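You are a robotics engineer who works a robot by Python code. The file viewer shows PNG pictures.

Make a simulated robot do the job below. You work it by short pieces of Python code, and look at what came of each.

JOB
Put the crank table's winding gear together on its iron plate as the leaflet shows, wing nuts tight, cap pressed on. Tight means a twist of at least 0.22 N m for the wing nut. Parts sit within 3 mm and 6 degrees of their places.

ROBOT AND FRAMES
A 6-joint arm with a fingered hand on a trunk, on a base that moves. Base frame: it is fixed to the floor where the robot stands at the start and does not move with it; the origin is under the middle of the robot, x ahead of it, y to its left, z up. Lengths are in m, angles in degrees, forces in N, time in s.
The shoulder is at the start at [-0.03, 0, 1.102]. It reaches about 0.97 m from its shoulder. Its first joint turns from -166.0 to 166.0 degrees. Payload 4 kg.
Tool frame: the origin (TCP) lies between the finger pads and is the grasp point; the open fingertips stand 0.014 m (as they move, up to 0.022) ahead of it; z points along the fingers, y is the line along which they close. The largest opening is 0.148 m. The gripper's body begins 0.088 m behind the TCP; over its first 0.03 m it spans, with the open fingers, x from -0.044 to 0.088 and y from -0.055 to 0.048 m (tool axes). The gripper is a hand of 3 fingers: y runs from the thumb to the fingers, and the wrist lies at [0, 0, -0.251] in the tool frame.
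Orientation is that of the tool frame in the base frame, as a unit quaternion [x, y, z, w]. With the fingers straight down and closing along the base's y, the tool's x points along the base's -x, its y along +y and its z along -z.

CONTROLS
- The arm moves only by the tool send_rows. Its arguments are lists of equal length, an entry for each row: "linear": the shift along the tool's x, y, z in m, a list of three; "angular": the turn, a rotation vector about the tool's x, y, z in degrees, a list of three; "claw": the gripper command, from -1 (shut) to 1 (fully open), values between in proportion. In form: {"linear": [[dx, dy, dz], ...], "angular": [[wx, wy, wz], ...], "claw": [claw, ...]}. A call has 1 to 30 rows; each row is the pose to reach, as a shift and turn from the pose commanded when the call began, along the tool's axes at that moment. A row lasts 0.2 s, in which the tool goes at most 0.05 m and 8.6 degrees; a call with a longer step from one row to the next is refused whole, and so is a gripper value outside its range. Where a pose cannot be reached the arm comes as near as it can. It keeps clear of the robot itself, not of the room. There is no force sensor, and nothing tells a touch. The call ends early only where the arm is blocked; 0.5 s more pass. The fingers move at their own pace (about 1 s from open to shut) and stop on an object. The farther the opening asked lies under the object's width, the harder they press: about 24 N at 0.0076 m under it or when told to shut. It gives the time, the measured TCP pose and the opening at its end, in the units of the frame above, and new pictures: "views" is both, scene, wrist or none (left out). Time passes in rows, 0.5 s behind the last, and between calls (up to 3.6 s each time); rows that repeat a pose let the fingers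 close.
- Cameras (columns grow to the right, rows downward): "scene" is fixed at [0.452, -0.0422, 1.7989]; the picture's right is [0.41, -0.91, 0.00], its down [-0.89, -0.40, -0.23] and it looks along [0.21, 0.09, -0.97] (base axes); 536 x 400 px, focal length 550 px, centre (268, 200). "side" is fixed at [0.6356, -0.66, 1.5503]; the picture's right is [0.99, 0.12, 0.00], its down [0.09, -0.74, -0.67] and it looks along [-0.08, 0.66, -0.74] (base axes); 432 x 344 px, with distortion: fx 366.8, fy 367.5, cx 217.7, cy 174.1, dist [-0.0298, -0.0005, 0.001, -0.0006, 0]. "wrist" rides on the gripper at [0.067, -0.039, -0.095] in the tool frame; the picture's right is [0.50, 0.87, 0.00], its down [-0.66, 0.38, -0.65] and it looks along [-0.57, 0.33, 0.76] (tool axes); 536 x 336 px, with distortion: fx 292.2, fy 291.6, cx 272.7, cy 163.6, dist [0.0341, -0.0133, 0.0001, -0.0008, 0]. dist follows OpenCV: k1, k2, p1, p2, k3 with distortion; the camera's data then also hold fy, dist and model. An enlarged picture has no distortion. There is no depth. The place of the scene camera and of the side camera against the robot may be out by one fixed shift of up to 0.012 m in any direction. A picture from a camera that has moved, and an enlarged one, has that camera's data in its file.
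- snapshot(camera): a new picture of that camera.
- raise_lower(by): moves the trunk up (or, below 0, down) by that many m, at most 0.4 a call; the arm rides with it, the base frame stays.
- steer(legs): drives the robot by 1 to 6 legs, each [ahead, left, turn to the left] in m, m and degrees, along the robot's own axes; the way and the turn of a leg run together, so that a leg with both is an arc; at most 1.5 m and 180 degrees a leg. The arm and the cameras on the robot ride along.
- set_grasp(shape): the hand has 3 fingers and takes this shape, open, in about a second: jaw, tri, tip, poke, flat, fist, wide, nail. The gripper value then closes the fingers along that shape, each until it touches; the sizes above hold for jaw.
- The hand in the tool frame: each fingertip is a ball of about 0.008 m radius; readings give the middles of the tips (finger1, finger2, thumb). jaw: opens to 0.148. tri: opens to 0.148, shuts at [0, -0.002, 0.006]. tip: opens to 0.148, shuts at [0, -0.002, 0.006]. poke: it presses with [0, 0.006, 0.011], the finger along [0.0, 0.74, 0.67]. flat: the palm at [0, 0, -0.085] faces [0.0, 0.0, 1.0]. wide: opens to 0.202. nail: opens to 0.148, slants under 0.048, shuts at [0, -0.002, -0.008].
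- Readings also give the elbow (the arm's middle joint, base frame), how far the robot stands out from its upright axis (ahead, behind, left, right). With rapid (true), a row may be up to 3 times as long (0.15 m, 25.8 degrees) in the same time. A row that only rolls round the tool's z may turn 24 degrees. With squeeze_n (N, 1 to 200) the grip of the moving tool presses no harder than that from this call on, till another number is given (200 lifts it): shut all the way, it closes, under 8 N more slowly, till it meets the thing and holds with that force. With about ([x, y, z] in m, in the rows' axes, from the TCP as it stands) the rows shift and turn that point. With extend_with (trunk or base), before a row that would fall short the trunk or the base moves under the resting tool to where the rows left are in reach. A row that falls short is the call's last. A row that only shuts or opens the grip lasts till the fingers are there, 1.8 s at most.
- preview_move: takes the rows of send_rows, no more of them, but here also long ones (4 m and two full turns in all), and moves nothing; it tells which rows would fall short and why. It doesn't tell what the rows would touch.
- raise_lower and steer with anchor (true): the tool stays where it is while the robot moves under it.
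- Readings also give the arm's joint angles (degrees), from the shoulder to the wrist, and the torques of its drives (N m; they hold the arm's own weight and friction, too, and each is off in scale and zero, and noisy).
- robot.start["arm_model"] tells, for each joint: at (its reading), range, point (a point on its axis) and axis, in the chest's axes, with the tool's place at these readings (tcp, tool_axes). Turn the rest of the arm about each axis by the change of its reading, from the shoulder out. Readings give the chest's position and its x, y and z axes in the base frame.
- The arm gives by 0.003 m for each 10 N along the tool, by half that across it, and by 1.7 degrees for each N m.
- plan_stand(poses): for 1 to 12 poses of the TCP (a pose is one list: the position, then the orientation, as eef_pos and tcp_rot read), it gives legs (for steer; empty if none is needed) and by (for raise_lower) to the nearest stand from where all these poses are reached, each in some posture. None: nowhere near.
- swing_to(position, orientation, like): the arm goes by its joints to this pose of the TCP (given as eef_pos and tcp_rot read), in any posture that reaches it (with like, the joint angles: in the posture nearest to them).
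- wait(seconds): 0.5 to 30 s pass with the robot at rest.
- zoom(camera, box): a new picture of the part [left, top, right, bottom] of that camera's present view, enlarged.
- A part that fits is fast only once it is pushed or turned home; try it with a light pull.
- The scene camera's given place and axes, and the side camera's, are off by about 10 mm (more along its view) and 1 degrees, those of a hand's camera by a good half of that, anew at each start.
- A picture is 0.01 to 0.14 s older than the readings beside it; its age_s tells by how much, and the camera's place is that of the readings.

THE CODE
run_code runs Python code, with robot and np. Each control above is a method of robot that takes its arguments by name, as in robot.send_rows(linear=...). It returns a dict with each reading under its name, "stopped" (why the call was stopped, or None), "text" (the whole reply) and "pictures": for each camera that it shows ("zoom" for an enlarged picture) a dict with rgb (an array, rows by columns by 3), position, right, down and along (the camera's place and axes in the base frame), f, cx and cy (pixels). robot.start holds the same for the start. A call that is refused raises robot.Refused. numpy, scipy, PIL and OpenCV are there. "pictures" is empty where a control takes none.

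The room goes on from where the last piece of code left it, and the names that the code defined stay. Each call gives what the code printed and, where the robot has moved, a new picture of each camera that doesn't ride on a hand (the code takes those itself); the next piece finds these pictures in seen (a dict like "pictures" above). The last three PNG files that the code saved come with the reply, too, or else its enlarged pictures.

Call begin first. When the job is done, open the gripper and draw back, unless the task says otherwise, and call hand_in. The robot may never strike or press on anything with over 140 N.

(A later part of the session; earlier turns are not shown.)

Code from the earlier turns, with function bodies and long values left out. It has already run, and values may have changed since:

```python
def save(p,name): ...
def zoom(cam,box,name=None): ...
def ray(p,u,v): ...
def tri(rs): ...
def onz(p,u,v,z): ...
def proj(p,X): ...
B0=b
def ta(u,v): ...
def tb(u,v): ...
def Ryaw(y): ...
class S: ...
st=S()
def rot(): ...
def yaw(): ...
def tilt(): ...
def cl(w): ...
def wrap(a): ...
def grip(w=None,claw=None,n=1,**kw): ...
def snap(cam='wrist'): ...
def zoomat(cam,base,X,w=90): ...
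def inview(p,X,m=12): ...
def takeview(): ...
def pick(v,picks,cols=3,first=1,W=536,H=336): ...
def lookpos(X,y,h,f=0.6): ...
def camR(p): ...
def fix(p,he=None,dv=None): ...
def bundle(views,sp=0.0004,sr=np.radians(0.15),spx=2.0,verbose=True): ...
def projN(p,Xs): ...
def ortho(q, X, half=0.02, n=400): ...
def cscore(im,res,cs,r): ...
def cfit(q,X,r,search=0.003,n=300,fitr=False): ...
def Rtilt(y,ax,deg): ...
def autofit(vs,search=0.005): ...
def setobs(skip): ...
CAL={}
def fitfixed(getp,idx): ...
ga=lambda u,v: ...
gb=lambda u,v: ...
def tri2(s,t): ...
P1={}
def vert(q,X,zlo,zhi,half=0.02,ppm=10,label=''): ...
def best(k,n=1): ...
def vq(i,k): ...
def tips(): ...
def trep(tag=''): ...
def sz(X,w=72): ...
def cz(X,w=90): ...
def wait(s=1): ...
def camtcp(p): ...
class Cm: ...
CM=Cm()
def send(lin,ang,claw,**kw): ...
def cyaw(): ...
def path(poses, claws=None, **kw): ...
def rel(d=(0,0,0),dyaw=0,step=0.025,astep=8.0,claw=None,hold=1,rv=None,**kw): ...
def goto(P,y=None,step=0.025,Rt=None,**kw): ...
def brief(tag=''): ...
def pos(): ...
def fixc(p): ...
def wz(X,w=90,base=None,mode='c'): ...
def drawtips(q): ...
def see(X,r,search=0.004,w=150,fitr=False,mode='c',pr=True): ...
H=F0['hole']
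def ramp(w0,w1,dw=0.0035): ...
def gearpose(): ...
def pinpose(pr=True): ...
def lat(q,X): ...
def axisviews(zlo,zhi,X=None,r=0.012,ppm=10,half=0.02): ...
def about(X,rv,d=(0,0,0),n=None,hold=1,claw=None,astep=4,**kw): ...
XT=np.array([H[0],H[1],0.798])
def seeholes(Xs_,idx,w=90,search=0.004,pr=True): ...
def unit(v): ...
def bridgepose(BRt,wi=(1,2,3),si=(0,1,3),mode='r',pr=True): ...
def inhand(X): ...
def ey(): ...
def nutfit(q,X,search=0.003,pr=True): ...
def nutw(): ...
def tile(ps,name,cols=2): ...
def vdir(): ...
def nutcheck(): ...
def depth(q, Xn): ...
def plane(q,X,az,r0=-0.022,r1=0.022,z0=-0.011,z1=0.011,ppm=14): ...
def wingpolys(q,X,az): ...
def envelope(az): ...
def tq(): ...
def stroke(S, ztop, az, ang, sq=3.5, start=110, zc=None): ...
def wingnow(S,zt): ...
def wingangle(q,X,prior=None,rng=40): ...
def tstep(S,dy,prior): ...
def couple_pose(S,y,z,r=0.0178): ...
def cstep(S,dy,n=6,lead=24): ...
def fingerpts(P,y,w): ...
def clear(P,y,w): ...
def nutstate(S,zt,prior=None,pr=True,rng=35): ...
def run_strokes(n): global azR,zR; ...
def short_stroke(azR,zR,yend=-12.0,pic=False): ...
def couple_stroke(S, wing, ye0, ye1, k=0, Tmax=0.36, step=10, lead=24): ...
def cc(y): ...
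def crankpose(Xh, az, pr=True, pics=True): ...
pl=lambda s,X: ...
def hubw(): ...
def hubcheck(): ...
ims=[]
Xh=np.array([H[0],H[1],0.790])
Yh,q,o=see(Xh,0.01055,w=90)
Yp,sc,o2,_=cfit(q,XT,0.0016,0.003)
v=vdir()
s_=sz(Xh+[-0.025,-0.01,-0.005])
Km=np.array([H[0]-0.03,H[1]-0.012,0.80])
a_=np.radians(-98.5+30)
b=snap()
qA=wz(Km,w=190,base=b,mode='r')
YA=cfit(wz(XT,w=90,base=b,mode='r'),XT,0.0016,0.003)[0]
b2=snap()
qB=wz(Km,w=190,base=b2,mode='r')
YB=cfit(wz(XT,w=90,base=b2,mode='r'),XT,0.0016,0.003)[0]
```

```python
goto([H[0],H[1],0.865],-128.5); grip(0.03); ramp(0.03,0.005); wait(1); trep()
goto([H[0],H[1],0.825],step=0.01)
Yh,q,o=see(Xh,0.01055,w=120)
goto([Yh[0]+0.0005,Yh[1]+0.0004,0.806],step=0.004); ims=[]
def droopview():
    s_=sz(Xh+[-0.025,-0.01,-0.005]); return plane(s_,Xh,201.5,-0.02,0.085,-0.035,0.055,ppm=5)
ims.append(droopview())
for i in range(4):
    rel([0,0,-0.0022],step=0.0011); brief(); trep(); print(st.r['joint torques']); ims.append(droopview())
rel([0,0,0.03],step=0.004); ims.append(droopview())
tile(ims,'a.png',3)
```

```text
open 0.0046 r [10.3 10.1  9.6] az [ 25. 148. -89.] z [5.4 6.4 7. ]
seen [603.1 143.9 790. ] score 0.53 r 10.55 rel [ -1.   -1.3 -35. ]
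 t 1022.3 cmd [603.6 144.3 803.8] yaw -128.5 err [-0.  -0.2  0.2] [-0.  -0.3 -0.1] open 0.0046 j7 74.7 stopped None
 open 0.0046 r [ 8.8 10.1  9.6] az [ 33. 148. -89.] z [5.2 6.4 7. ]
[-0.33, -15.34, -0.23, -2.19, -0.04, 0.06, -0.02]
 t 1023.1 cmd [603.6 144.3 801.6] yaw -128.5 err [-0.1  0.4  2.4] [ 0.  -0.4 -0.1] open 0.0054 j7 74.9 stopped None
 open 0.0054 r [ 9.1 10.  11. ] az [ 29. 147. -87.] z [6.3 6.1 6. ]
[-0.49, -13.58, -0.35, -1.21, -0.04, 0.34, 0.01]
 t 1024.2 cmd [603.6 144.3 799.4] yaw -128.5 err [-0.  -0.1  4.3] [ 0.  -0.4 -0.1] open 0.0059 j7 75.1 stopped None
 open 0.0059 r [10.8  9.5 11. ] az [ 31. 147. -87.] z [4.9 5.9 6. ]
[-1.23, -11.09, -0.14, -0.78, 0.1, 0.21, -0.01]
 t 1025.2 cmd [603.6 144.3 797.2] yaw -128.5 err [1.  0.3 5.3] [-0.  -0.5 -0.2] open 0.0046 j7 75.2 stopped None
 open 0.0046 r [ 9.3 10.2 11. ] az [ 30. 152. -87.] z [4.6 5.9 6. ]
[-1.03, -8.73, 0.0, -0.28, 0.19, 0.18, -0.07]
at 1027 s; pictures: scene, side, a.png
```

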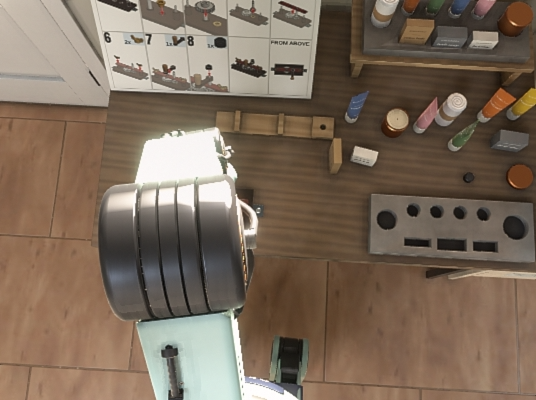

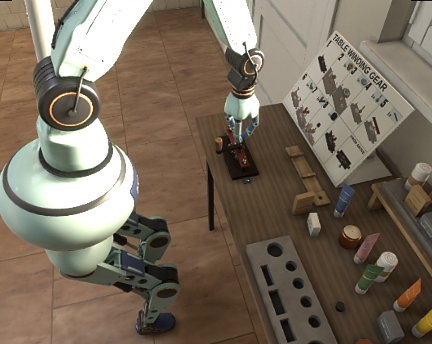

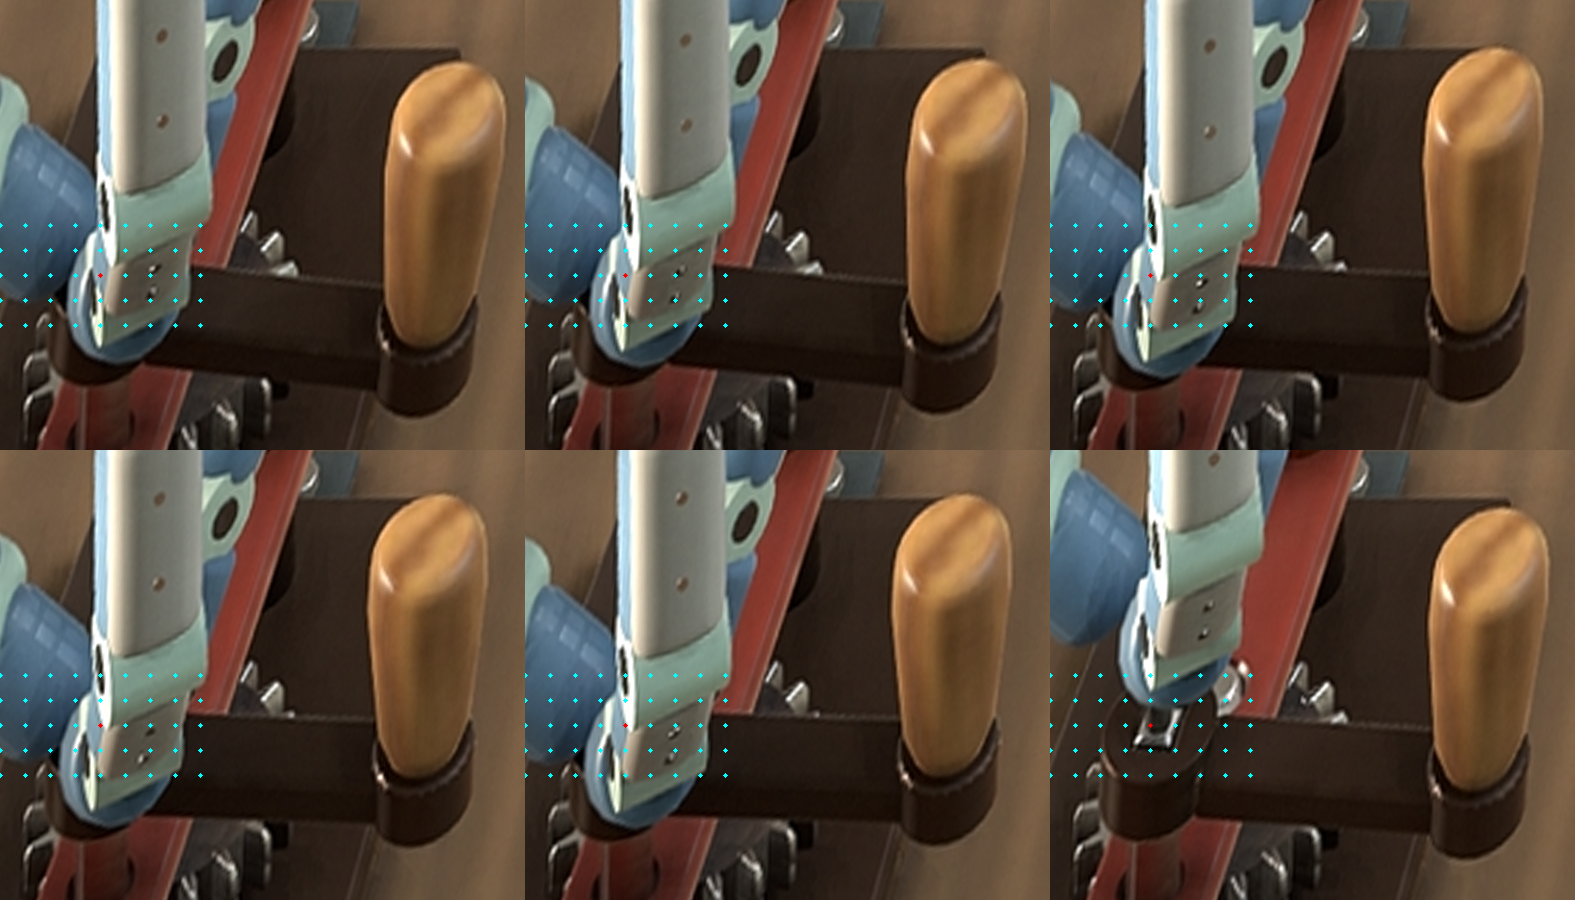

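```python
rel([0,0,0.91-CM.P[2]],step=0.015); grip(0.06)
CP=P1['cap'].copy()
def prev(P,y):
    Ri=CM.R.inv(); r=robot.preview_move(linear=[[float(x) for x in Ri.apply(np.array(P)-CM.P)]],angular=[[float(x) for x in (Ri*Ryaw(y)).as_rotvec(degrees=True)]],claw=[st.claw]); print(r['text'])
goto([0.66,0.0,0.91],-40); 
prev([CP[0],CP[1],0.90],-40); prev([CP[0],CP[1],0.725],-40)
a=[zoom('scene',[395,105,515,195]),zoom('side',[300,240,420,335])]
tile(a,'a.png',2); ZS=fix(a[0],CAL['scene']); ZD=fix(a[1],CAL['side'])
```

```text
every row is in reach
fingertips at the last pose, as now bent (base frame): [[0.859, -0.255, 0.895], [0.909, -0.297, 0.895], [0.847, -0.319, 0.894]]
every row is in reach
fingertips at the last pose, as now bent (base frame): [[0.86, -0.255, 0.72], [0.909, -0.297, 0.72], [0.847, -0.319, 0.719]]
at 1033 s; pictures: scene, side, a.png
```

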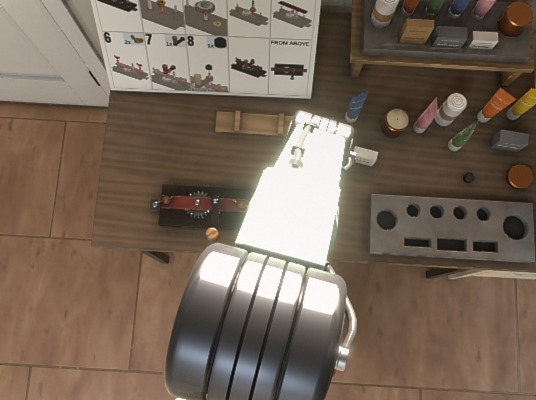

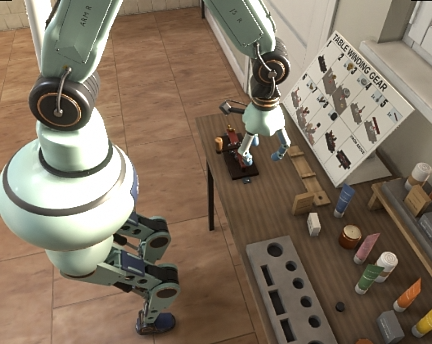

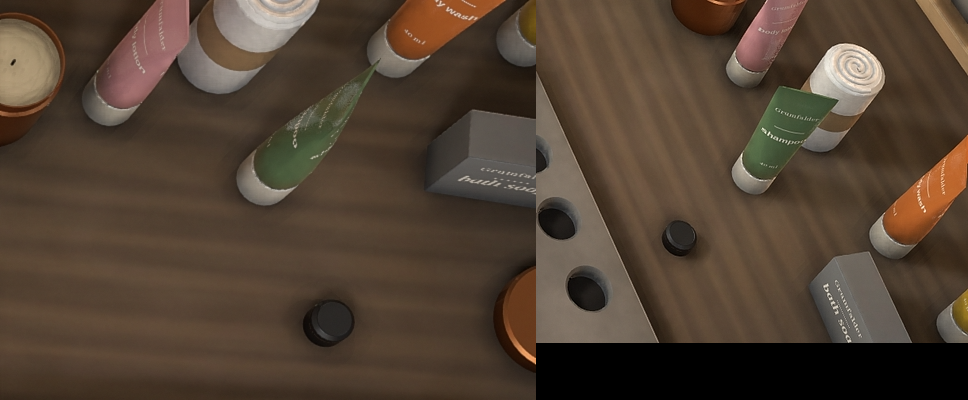

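```python
goto([CP[0]-0.02,CP[1],0.90],-25); brief()
b=fix(snap()); Y,q,o=see(CP,0.0085,w=90,fitr=True,search=0.005,mode='r')
def rp(X): d=X-CP; return 'r %.0f az %.0f z %.0f'%(np.linalg.norm(d[:2])*1e3,np.degrees(np.arctan2(d[1],d[0]))%360,X[2]*1e3)
for uv in [(243,86),(302,99)]: print('tube top',[rp(onz(ZD,*uv,z)) for z in (0.82,0.833)])
print('tube top scene',rp(onz(ZS,379,60,0.833)),'base',rp(onz(ZS,265,180,0.7104)))
tile([b,q,o,vert(q,Y,0.70,0.735),vert(fix(B0[5],CAL['side']),CP,0.70,0.735)],'a.png',3)
```

```text
t 1035.9 cmd [ 852.8 -289.3  900. ] yaw -25.0 err [-2.3 -1.5 -0.3] [ 0.1  0.1 -0.2] open 0.0567 j7 -88.8 stopped None
seen [ 874.3 -287.8  725.6] score 0.65 r 8.50 rel [  21.5    1.6 -174.4]
tube top ['r 74 az 55 z 820', 'r 65 az 55 z 833']
tube top ['r 95 az 36 z 820', 'r 86 az 34 z 833']
tube top scene r 85 az 34 z 833 base r 74 az 41 z 710
at 1036 s; pictures: scene, side, a.png
```

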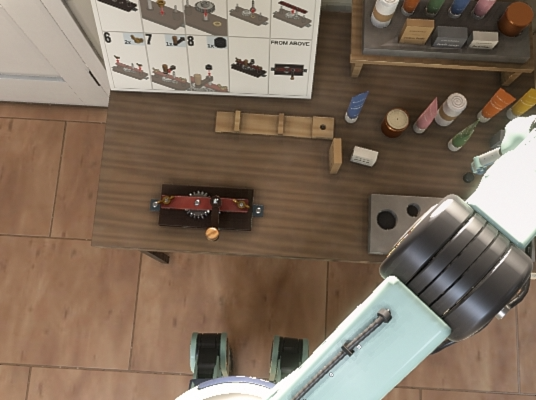

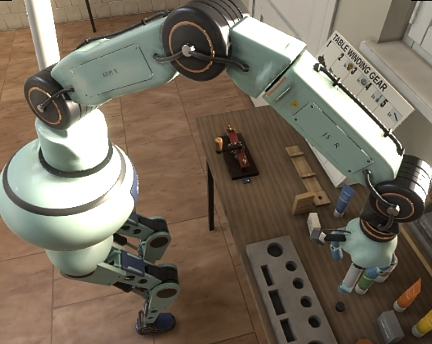

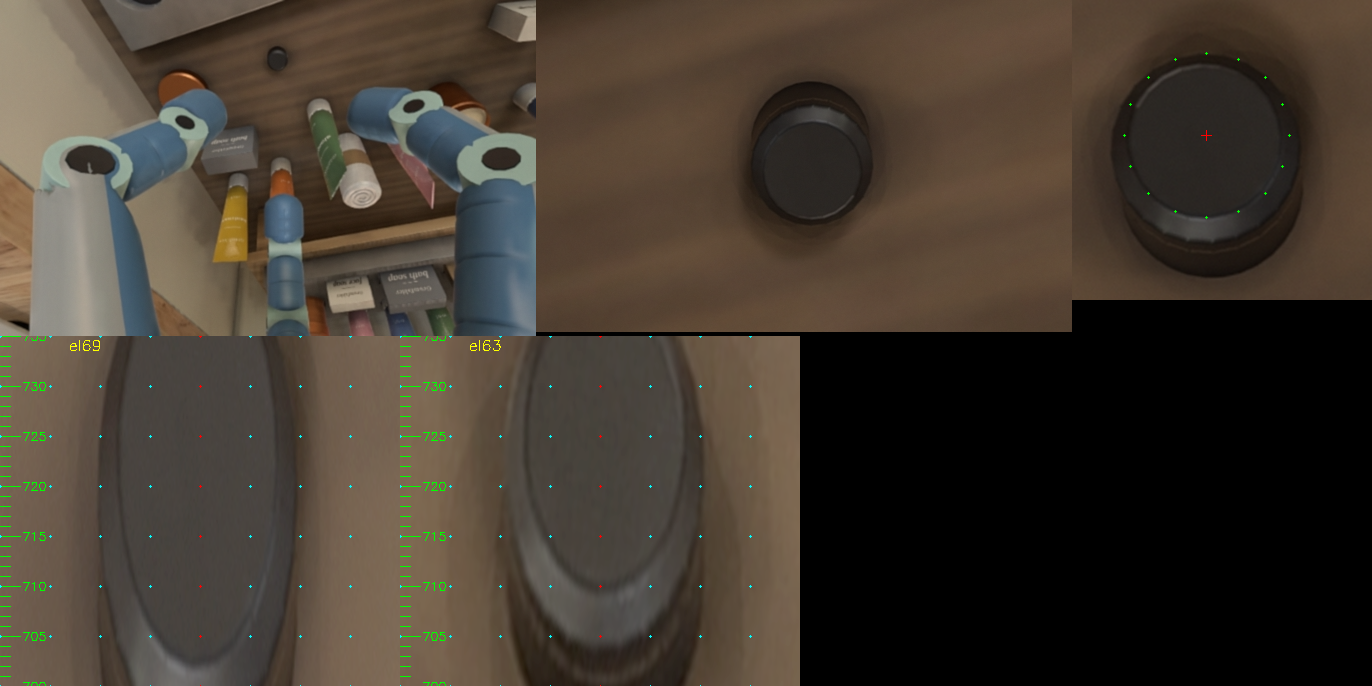

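```python
print(CM.P, cyaw(), CP)
```

```text
[ 0.8528 -0.2893  0.9   ] -25.0 [ 0.8728 -0.2893  0.7256]
at 1036 s; pictures: none, as the robot has not moved
```

```python
goto([0.873,-0.2885,0.90],-25)
grip(0.04)
goto([0.873,-0.2885,0.80],-25); brief()
b=snap()
Y,q,o=see(np.array([0.873,-0.2885,0.7245]),0.0079,fitr=True)
tile([b,q,o],'a.png',3)
```

```text
t 1038.9 cmd [ 873.  -288.5  800. ] yaw -25.0 err [-1.9 -1.  -2.2] [ 0.1 -0.1 -0.3] open 0.0392 j7 -87.8 stopped None
seen [ 876.8 -286.7  724.5] score 0.96 r 7.98 rel [  3.8   1.8 -75.5]
at 1039 s; pictures: scene, side, a.png
```

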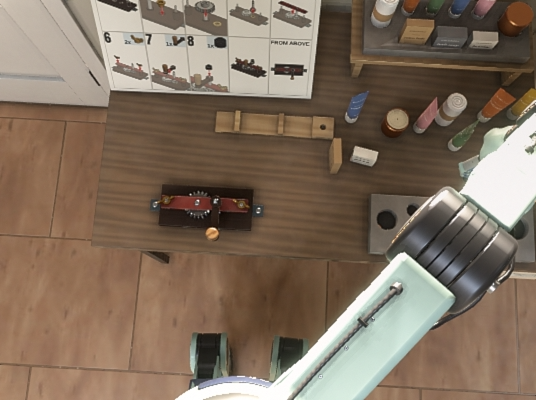

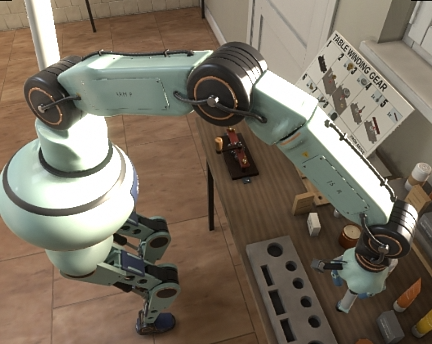

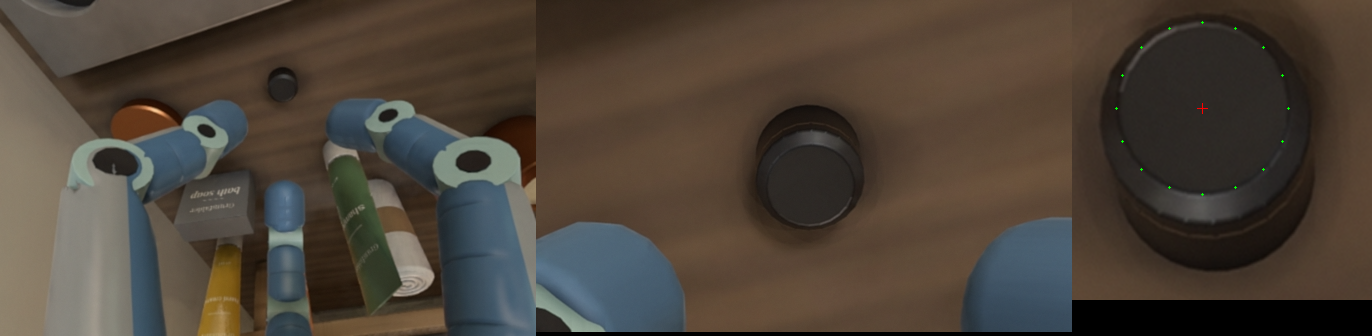

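```python
rays=[(q['position'].copy(),Y.copy())];os_=[o]
for P in [(0.848,-0.2885,0.80),(0.873,-0.2885,0.87),(0.853,-0.2985,0.87)]:
    goto(P,-25); wait(0.5)
    Y_,q_,o_=see(np.array([0.875,-0.2875,0.7245]),0.0080,search=0.005,fitr=True); rays.append((q_['position'].copy(),Y_.copy())); os_.append(o_)
def tri(rays):
    Am=np.zeros((3,3));bv=np.zeros(3)
    for c,y in rays:
        d=(y-c)/np.linalg.norm(y-c);M=np.eye(3)-np.outer(d,d);Am+=M;bv+=M@c
    X=np.linalg.solve(Am,bv)
    res=[np.linalg.norm(np.cross((y-c)/np.linalg.norm(y-c),X-c))*1e3 for c,y in rays]
    return X,np.round(res,2)
print(tri(rays))
tile(os_,'a.png',4)
```

```text
seen [ 876.4 -286.4  724.5] score 0.98 r 7.95 rel [ 28.4   2.1 -75.5]
seen [ 876.7 -286.2  724.5] score 0.88 r 7.95 rel [   3.7    2.3 -145.5]
seen [ 877.  -287.1  724.5] score 0.87 r 7.95 rel [  24.    11.4 -145.5]
(array([ 0.8774, -0.2865,  0.723 ]), array([0.15, 0.23, 0.43, 0.53]))
at 1043 s; pictures: scene, side, a.png
```

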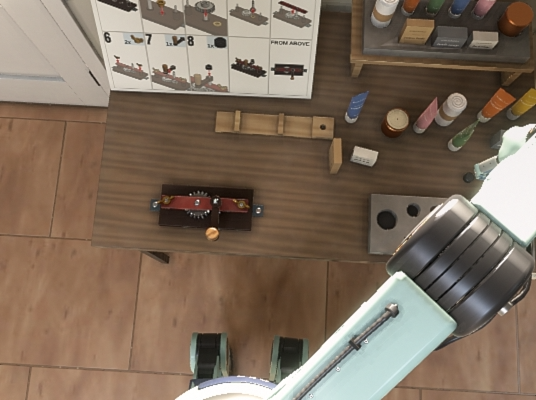

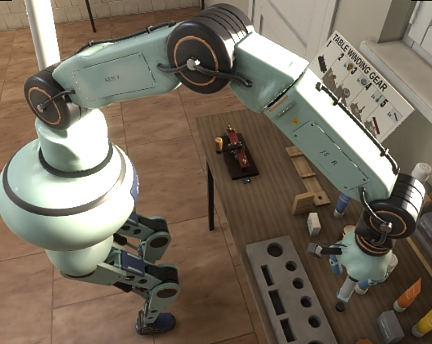

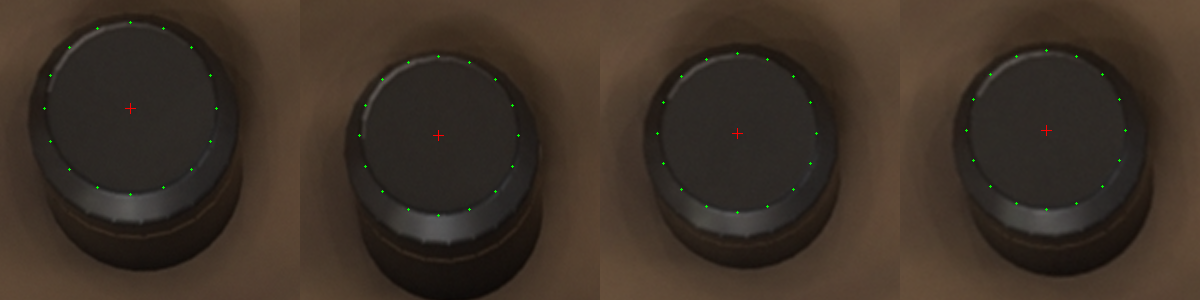

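```python
CP=np.array([0.8768,-0.2866,0.7240])
goto([CP[0],CP[1],0.85],-25)
grip(0.034)
goto([CP[0],CP[1],0.765],-25,step=0.015); wait(0.5); brief()
b=snap()
Y,q,o=see(CP,0.008,fitr=True,w=200)
print(tips())
tile([b,drawtips(q),o],'a.png',3)
```

```text
t 1047.0 cmd [ 876.8 -286.6  765. ] yaw -25.0 err [-1.6 -1.5 -1.3] [ 0.1 -0.1 -0.3] open 0.0343 j7 -87.5 stopped None
seen [ 876.7 -286.2  724. ] score 0.97 r 7.97 rel [ -0.1   0.4 -41. ]
[[ 0.0207  0.012   0.0061]
 [-0.0215  0.0128  0.006 ]
 [-0.0005 -0.0252  0.0058]]
at 1047 s; pictures: scene, side, a.png
```

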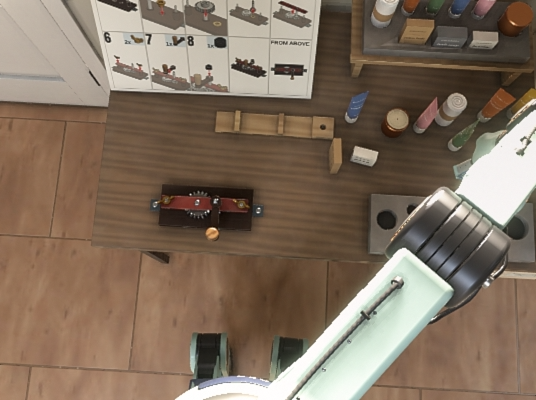

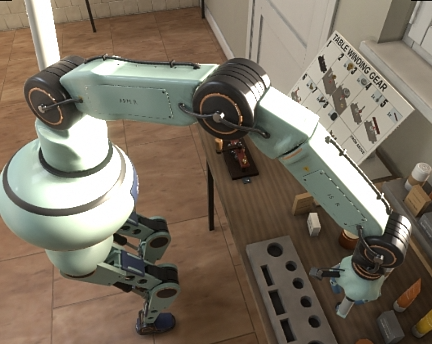

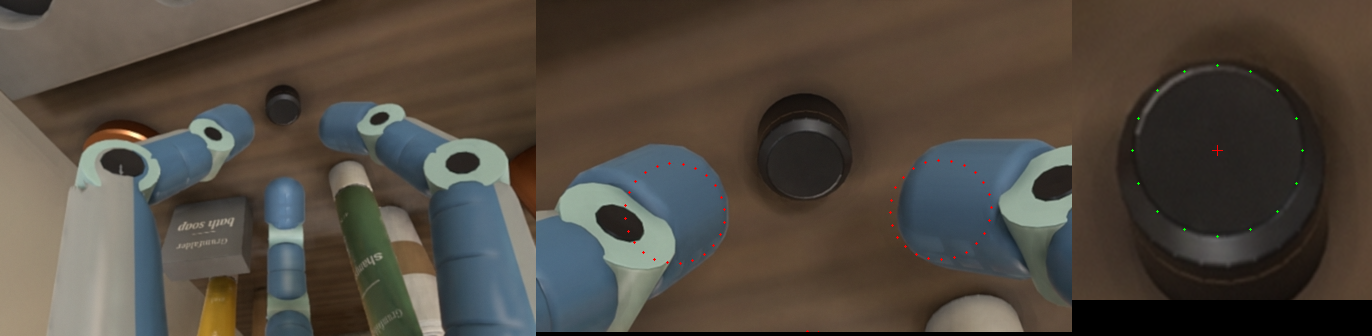

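```python
goto([CP[0],CP[1]+0.0003,0.742],-25,step=0.008); wait(0.5); brief()
b=snap()
Y,q,o=see(CP,0.008,fitr=True,w=200)
s_=sz(CP+[0.02,0.02,0.05],110)
tile([b,q,o,s_],'a.png',2)
print(st.r['joint torques'])
```

```text
t 1048.5 cmd [ 876.8 -286.3  742. ] yaw -25.0 err [-3.  -1.7  1.4] [ 0.1 -0.1 -0.3] open 0.0343 j7 -87.5 stopped None
seen [ 876.6 -286.5  724. ] score 0.74 r 7.95 rel [ -0.2  -0.2 -18. ]
[2.2, -25.81, -0.44, -6.44, -0.02, 0.06, 0.0]
at 1049 s; pictures: scene, side, a.png
```

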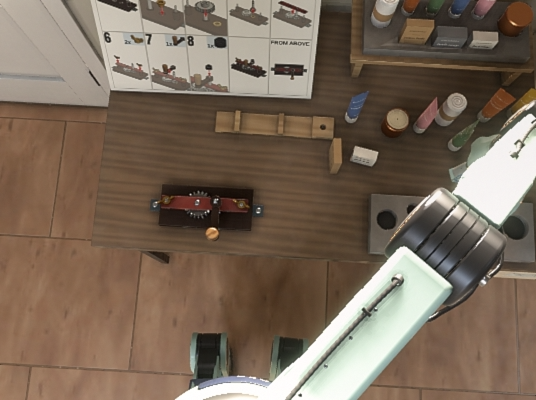

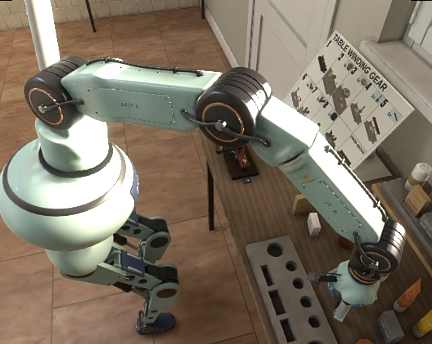

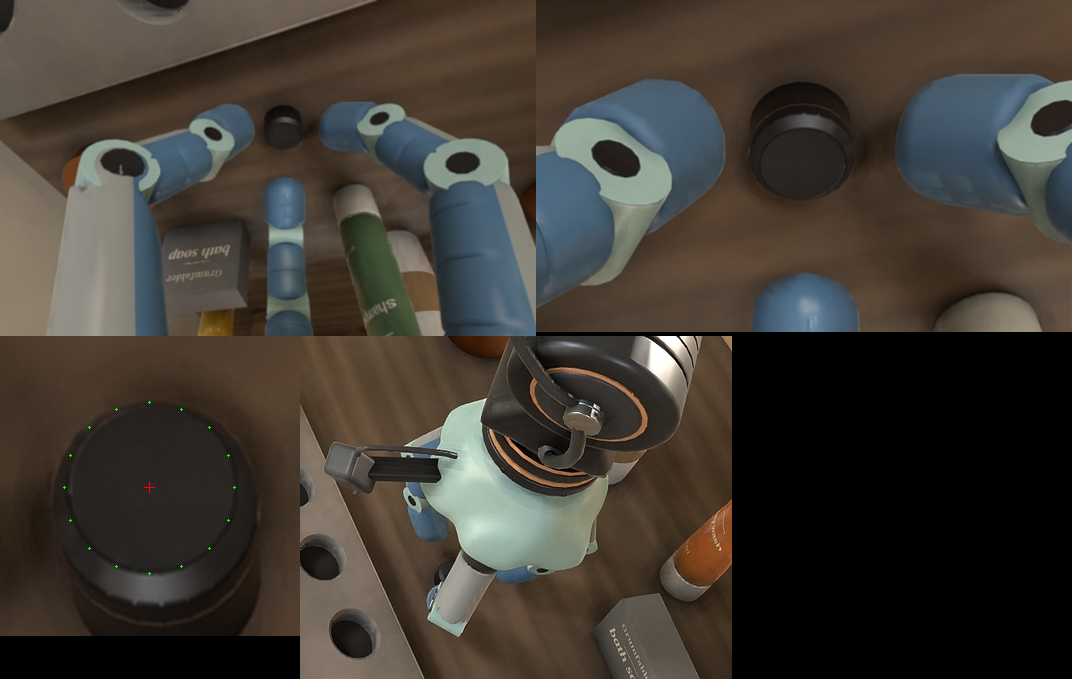

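```python
def tavg(n=4):
    a=[]
    for i in range(n):
        wait(0.5); a.append(st.r['joint torques'])
    return np.mean(a,0).round(2)
for z in [0.733,0.728,0.726,0.725,0.7243]:
    goto([CP[0]-0.0001,CP[1]+0.0002,z],-25,step=0.004); print(z,tavg(3),tips()[:,2])
b=snap()
Y,q,o=see(CP,0.008,fitr=True,w=200)
tile([b,q,o],'a.png',3)
```

```text
0.733 [  1.97 -25.95  -0.17  -6.2   -0.07   0.06  -0.04] [0.0061 0.006  0.0058]
0.728 [  2.19 -25.98  -0.2   -6.08  -0.03   0.04  -0.06] [0.0061 0.006  0.0058]
0.726 [  2.1  -25.61  -0.12  -6.24  -0.06   0.05   0.  ] [0.0061 0.006  0.0058]
0.725 [  2.24 -25.86   0.08  -6.09  -0.04   0.08   0.  ] [0.0061 0.006  0.0058]
0.7243 [  2.15 -25.32  -0.37  -6.19  -0.06   0.05  -0.06] [0.0061 0.006  0.0058]
seen [ 876.9 -286.7  724. ] score 0.78 r 7.88 rel [ 0.2 -0.3 -0.3]
at 1059 s; pictures: scene, side, a.png
```

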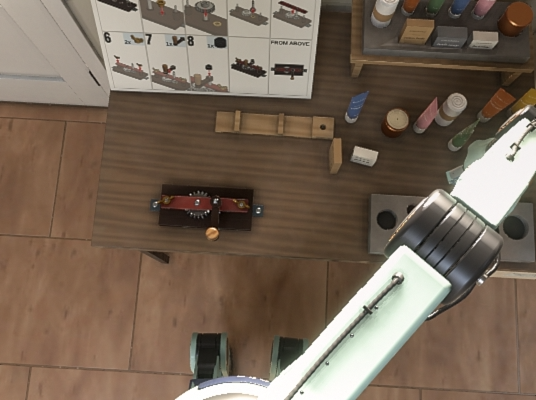

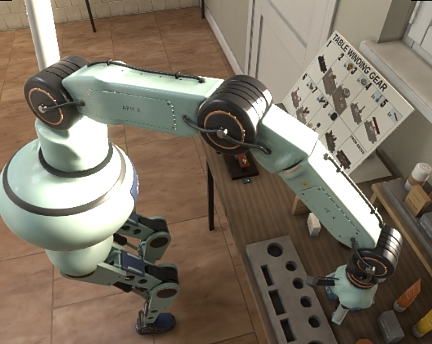

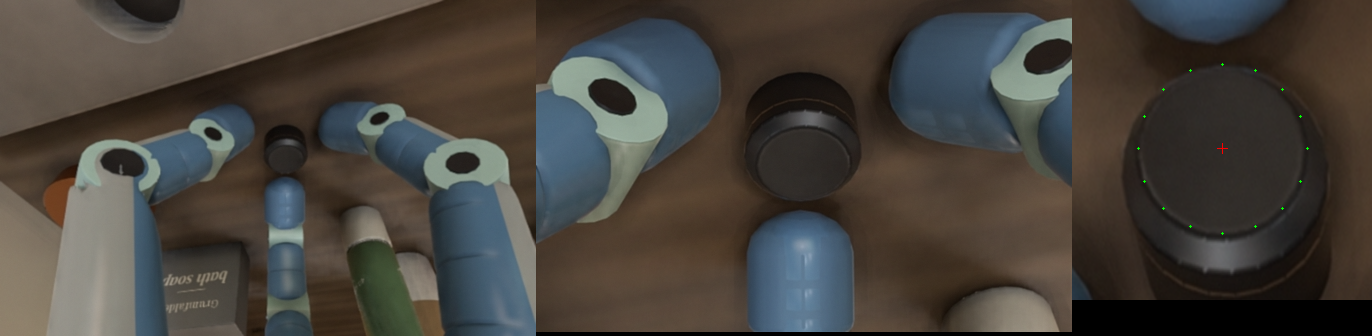

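```python
goto([CP[0],CP[1],0.7246],-25,step=0.004)
ramp(0.034,0.0255); wait(0.5); print(st.r['opening'],tips())
grip(claw=-1,squeeze_n=3,n=3); wait(1.0); print(st.r['opening'],tips())
b=snap()
Y,q,o=see(CP,0.008,fitr=True,w=200)
tile([b,q,o],'a.png',3)
```

```text
0.022 [[ 0.0134  0.009   0.0052]
 [-0.0149  0.0082  0.0049]
 [-0.0001 -0.0192  0.0058]]
0.0212 [[ 0.0142  0.0084  0.004 ]
 [-0.0141  0.0087  0.0043]
 [-0.0006 -0.017   0.0048]]
seen [ 876.6 -286.9  724. ] score 0.80 r 7.95 rel [-0.2 -0.3 -0.6]
at 1064 s; pictures: scene, side, a.png
```

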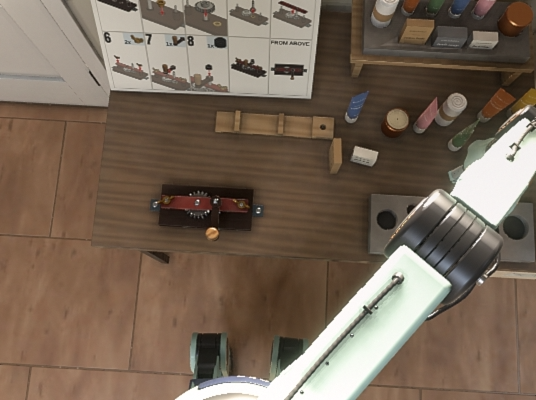

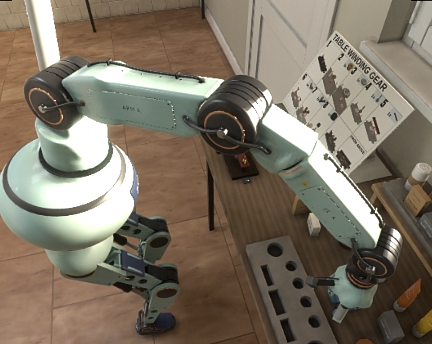

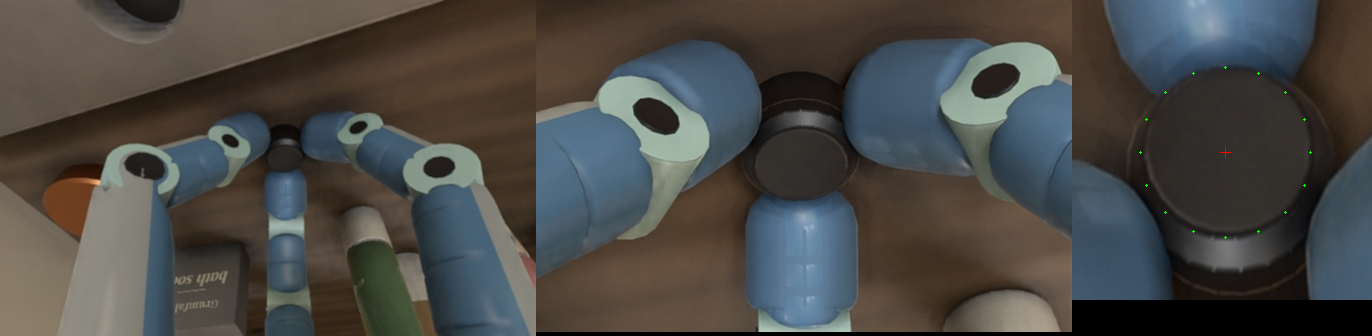

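```python
capref=Y-CM.P
rel([0,0,0.012],step=0.004); wait(0.5)
Y1,q1,o1=see(CM.P+capref,0.008,fitr=True,w=200); print(st.r['opening'],tips())
rel([0,0,0.04],step=0.008); wait(0.5)
Y2,q2,o2=see(CM.P+capref,0.008,fitr=True,w=200); print(st.r['opening'],tips())
tile([q1,o1,q2,o2],'a.png',2)
```

```text
seen [ 876.6 -287.   736. ] score 0.81 r 7.92 rel [-0.2 -0.4 -0.6]
0.0212 [[ 0.0142  0.0084  0.004 ]
 [-0.0141  0.0087  0.0043]
 [-0.0006 -0.017   0.0048]]
seen [ 876.4 -287.4  776. ] score 0.87 r 7.55 rel [-0.4 -0.8 -0.6]
0.0211 [[ 0.0142  0.0084  0.004 ]
 [-0.0141  0.0087  0.0043]
 [-0.0006 -0.017   0.0048]]
at 1067 s; pictures: scene, side, a.png
```

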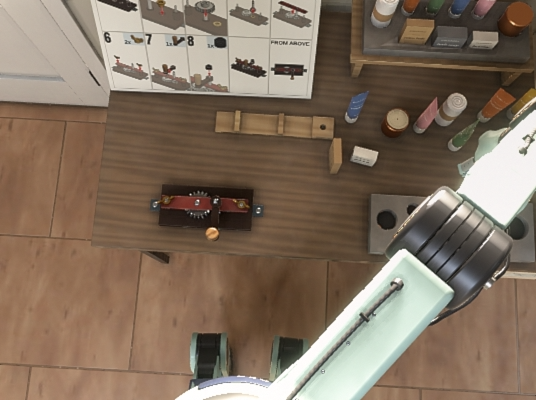

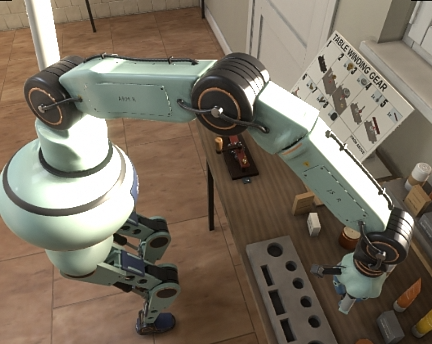

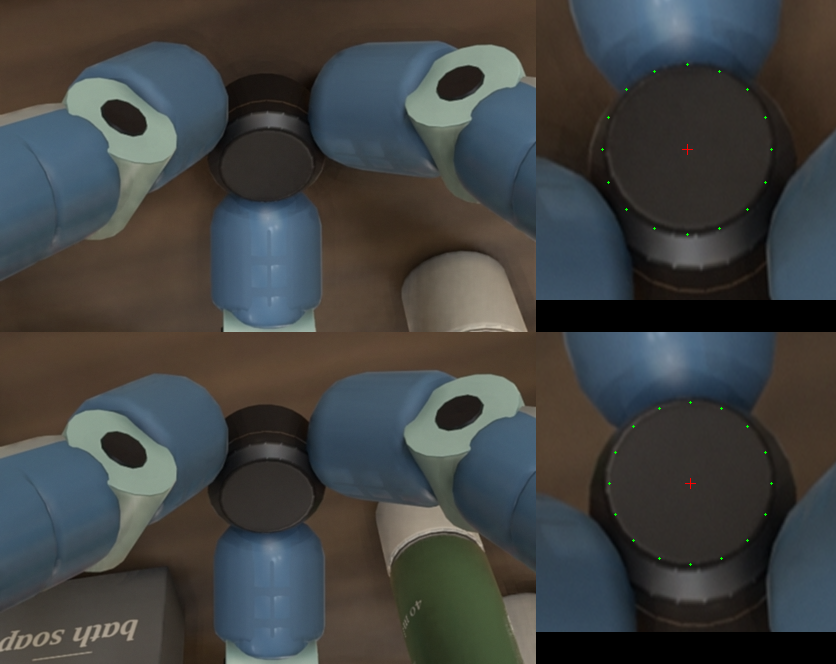

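```python
capT=CM.R.inv().apply(Y1-(CM.P-[0,0,0.04]))
print('cap in tool',capT*1e3)
goto([CP[0],CP[1],0.92],-25,step=0.015)
r=goto([H[0],H[1],0.92],-128.5,step=0.02); brief(); wait(0.5)
print(st.r['opening'],tips(),st.r['joint angles'])
Y2,q2,o2=see(CM.P+CM.R.apply(capT),0.008,fitr=False,w=200)
tile([snap(),q2,o2],'a.png',3)
```

```text
cap in tool [-0.0108 -0.4775  0.6   ]
 t 1075.3 cmd [604.1 145.2 920. ] yaw -128.5 err [-0.7 -0.7 -1. ] [-0.  -0.3 -0.1] open 0.0207 j7 72.7 stopped None
0.0207 [[ 0.0136  0.0069  0.0053]
 [-0.0141  0.0087  0.0043]
 [ 0.0004 -0.0183  0.0067]] [-10.2, 14.5, 0.0, 121.8, -2.7, 35.0, 72.5]
seen [603.  145.6 919.4] score 0.81 r 8.00 rel [-1.   0.5 -0.6]
at 1076 s; pictures: scene, side, a.png
```

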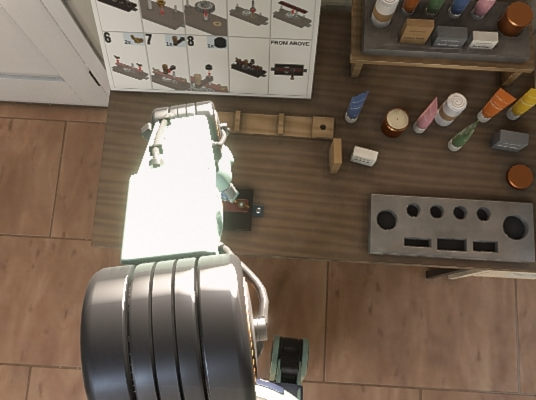

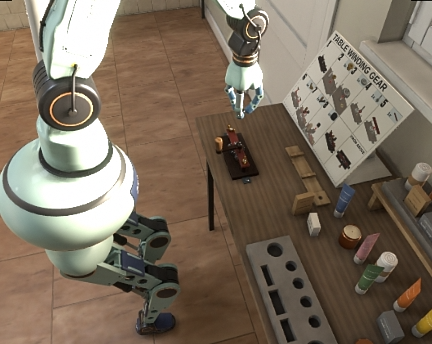

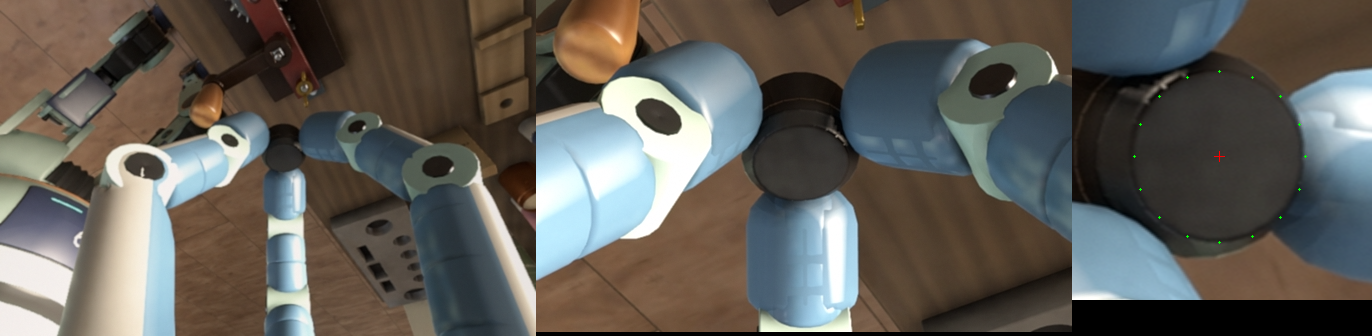

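```python
goto([H[0],H[1],0.835],-128.5,step=0.012); wait(0.5); brief()
b=snap()
Yp,qp,op=see(np.array([H[0],H[1],0.798]),0.0025,search=0.003,fitr=True,w=80)
Yc,qc,oc=see(CM.P+CM.R.apply(capT),0.008,search=0.002,fitr=True,w=110)
s_=sz(np.array([H[0],H[1],0.81]),72)
tile([b,qp,op,qc,oc,s_],'a.png',3)
```

```text
t 1078.2 cmd [604.1 145.2 835. ] yaw -128.5 err [-1.  -0.9 -1.8] [ 0.  -0.1  0.1] open 0.0207 j7 73.5 stopped None
seen [603.4 144.8 798. ] score 1.43 r 2.53 rel [ -0.6  -0.3 -37. ]
seen [603.1 145.8 834.4] score 0.81 r 7.95 rel [-1.   0.6 -0.6]
at 1078 s; pictures: scene, side, a.png
```

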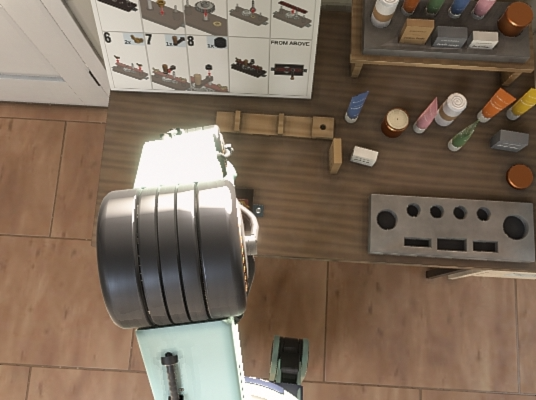

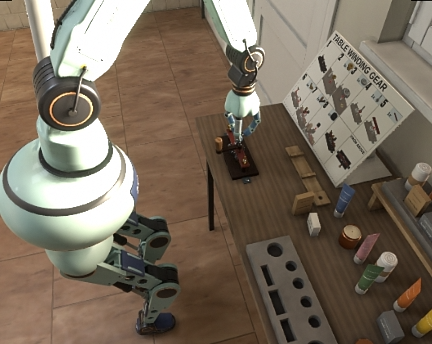

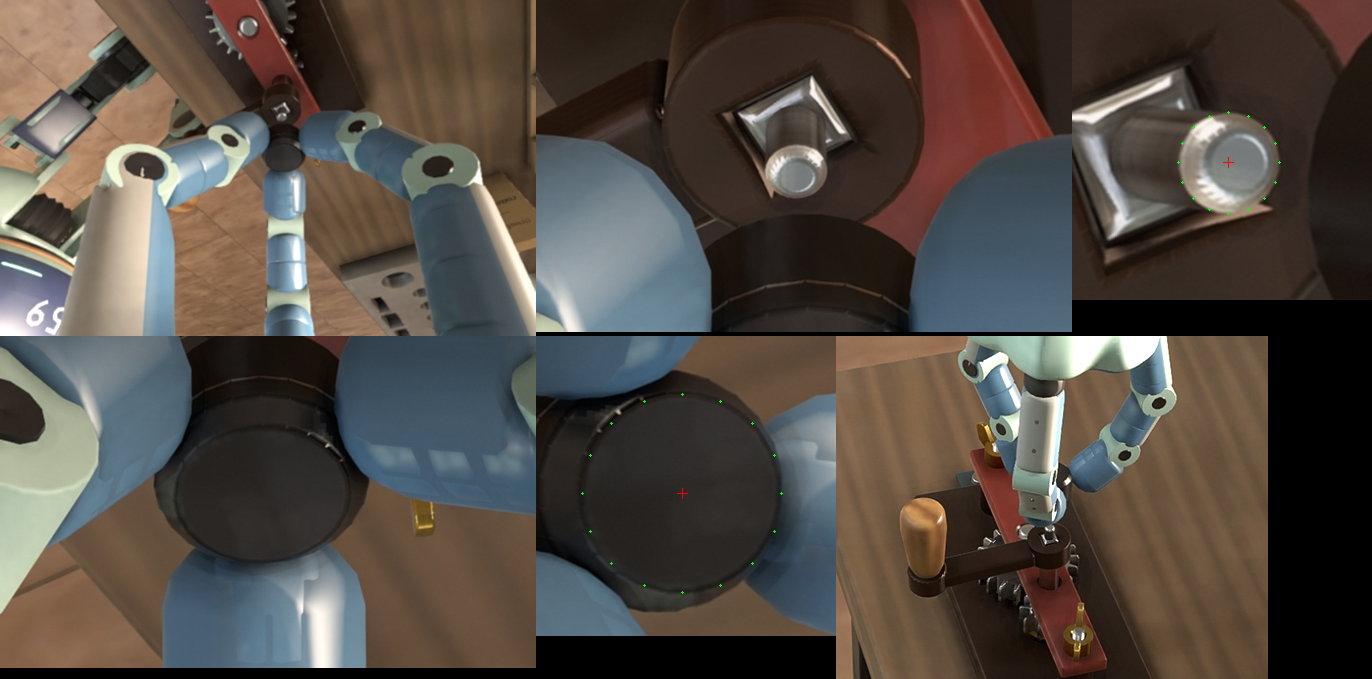

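```python
PC=np.array([H[0]+0.0001,H[1]-0.0009])
goto([PC[0],PC[1],0.826],-128.5,step=0.005); wait(0.5)
qa=wz(np.array([H[0],H[1],0.803]),110)
goto([PC[0],PC[1],0.816],-128.5,step=0.004); wait(0.5); brief()
qb=wz(np.array([H[0],H[1],0.803]),110)
Yc,qc,oc=see(CM.P+CM.R.apply(capT),0.008,search=0.002,fitr=True,w=110)
s_=sz(np.array([H[0],H[1],0.80]),72)
print(tavg(3))
tile([qa,qb,oc,s_],'a.png',2)
```

```text
t 1080.8 cmd [604.2 144.3 816. ] yaw -128.5 err [-0.9  0.3 -0.2] [ 0.  -0.1  0.1] open 0.0207 j7 73.7 stopped None
seen [603.  145.3 815.4] score 0.82 r 7.97 rel [-1.1  1.  -0.6]
[ -0.81 -16.75  -0.19  -3.47  -0.02   0.04  -0.07]
at 1082 s; pictures: scene, side, a.png
```

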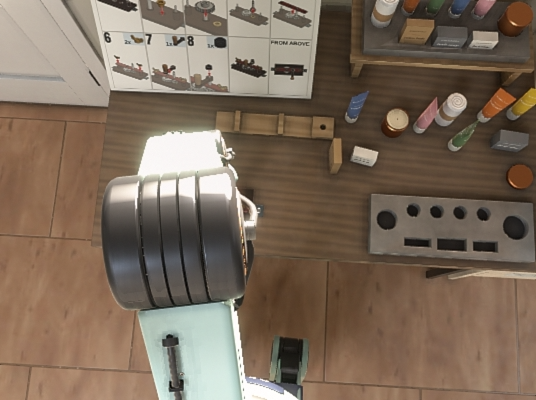

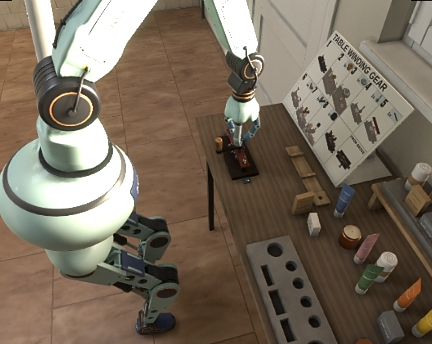

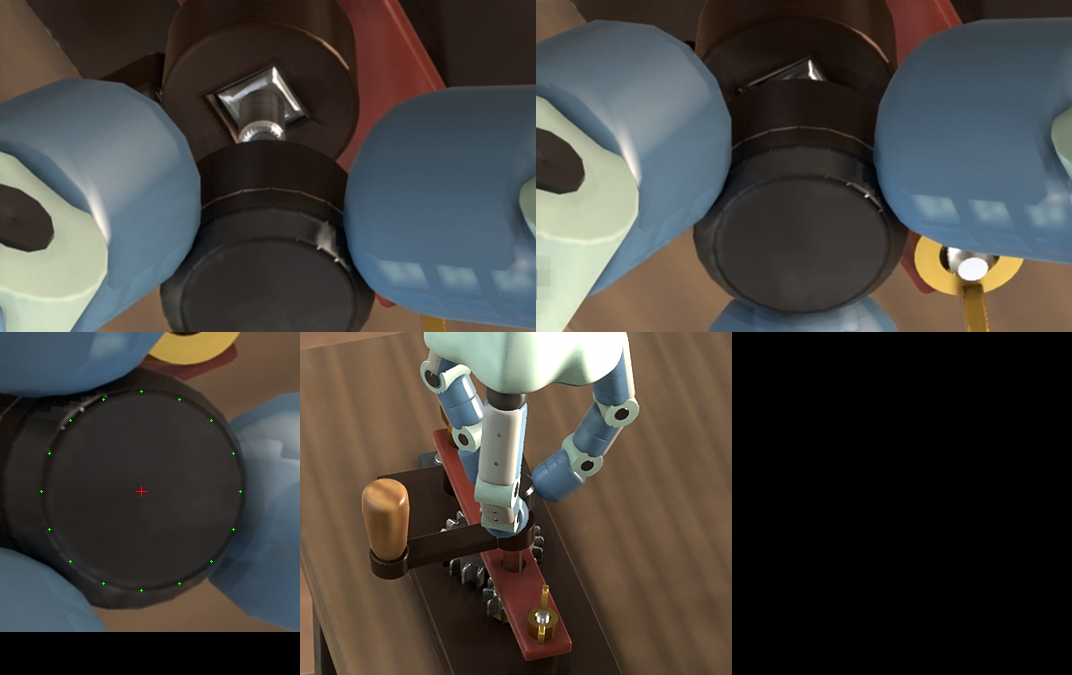

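```python
qs=[]
for z in [0.814,0.813,0.812,0.811,0.810,0.809]:
    goto([PC[0],PC[1]-0.0002,z],-128.5,step=0.002); t_=tavg(2)
    Yc,qc,oc=see(CM.P+CM.R.apply(capT),0.008,search=0.003,fitr=False,w=110,pr=False)
    rl=(Yc-CM.P)*1e3
    print(z,t_[1],t_[3],'cap rel',rl.round(1),st.r['opening'],tips()[:,2]); qs.append(qc)
    if np.linalg.norm(rl[:2]-[-1.1,0.9])>1.2: break
tile(qs,'a.png',3)
```

```text
0.814 -17.18 -3.3 cap rel [-1.1  0.4 -0.6] 0.0209 [0.0045 0.0054 0.0049]
0.813 -16.9 -3.44 cap rel [-1.1  0.4 -0.6] 0.0209 [0.0045 0.0054 0.0049]
0.812 -16.48 -3.16 cap rel [-1.1  0.4 -0.6] 0.0209 [0.0045 0.0054 0.0049]
0.811 -17.02 -3.64 cap rel [-1.1 -0.1 -0.6] 0.0212 [0.005  0.0052 0.0047]
0.81 -17.56 -3.5 cap rel [-1.1 -0.2 -0.6] 0.0209 [0.004  0.004  0.0051]
0.809 -16.95 -3.34 cap rel [-1.   0.3 -0.6] 0.0193 [0.0048 0.0051 0.0051]
at 1092 s; pictures: scene, side, a.png
```

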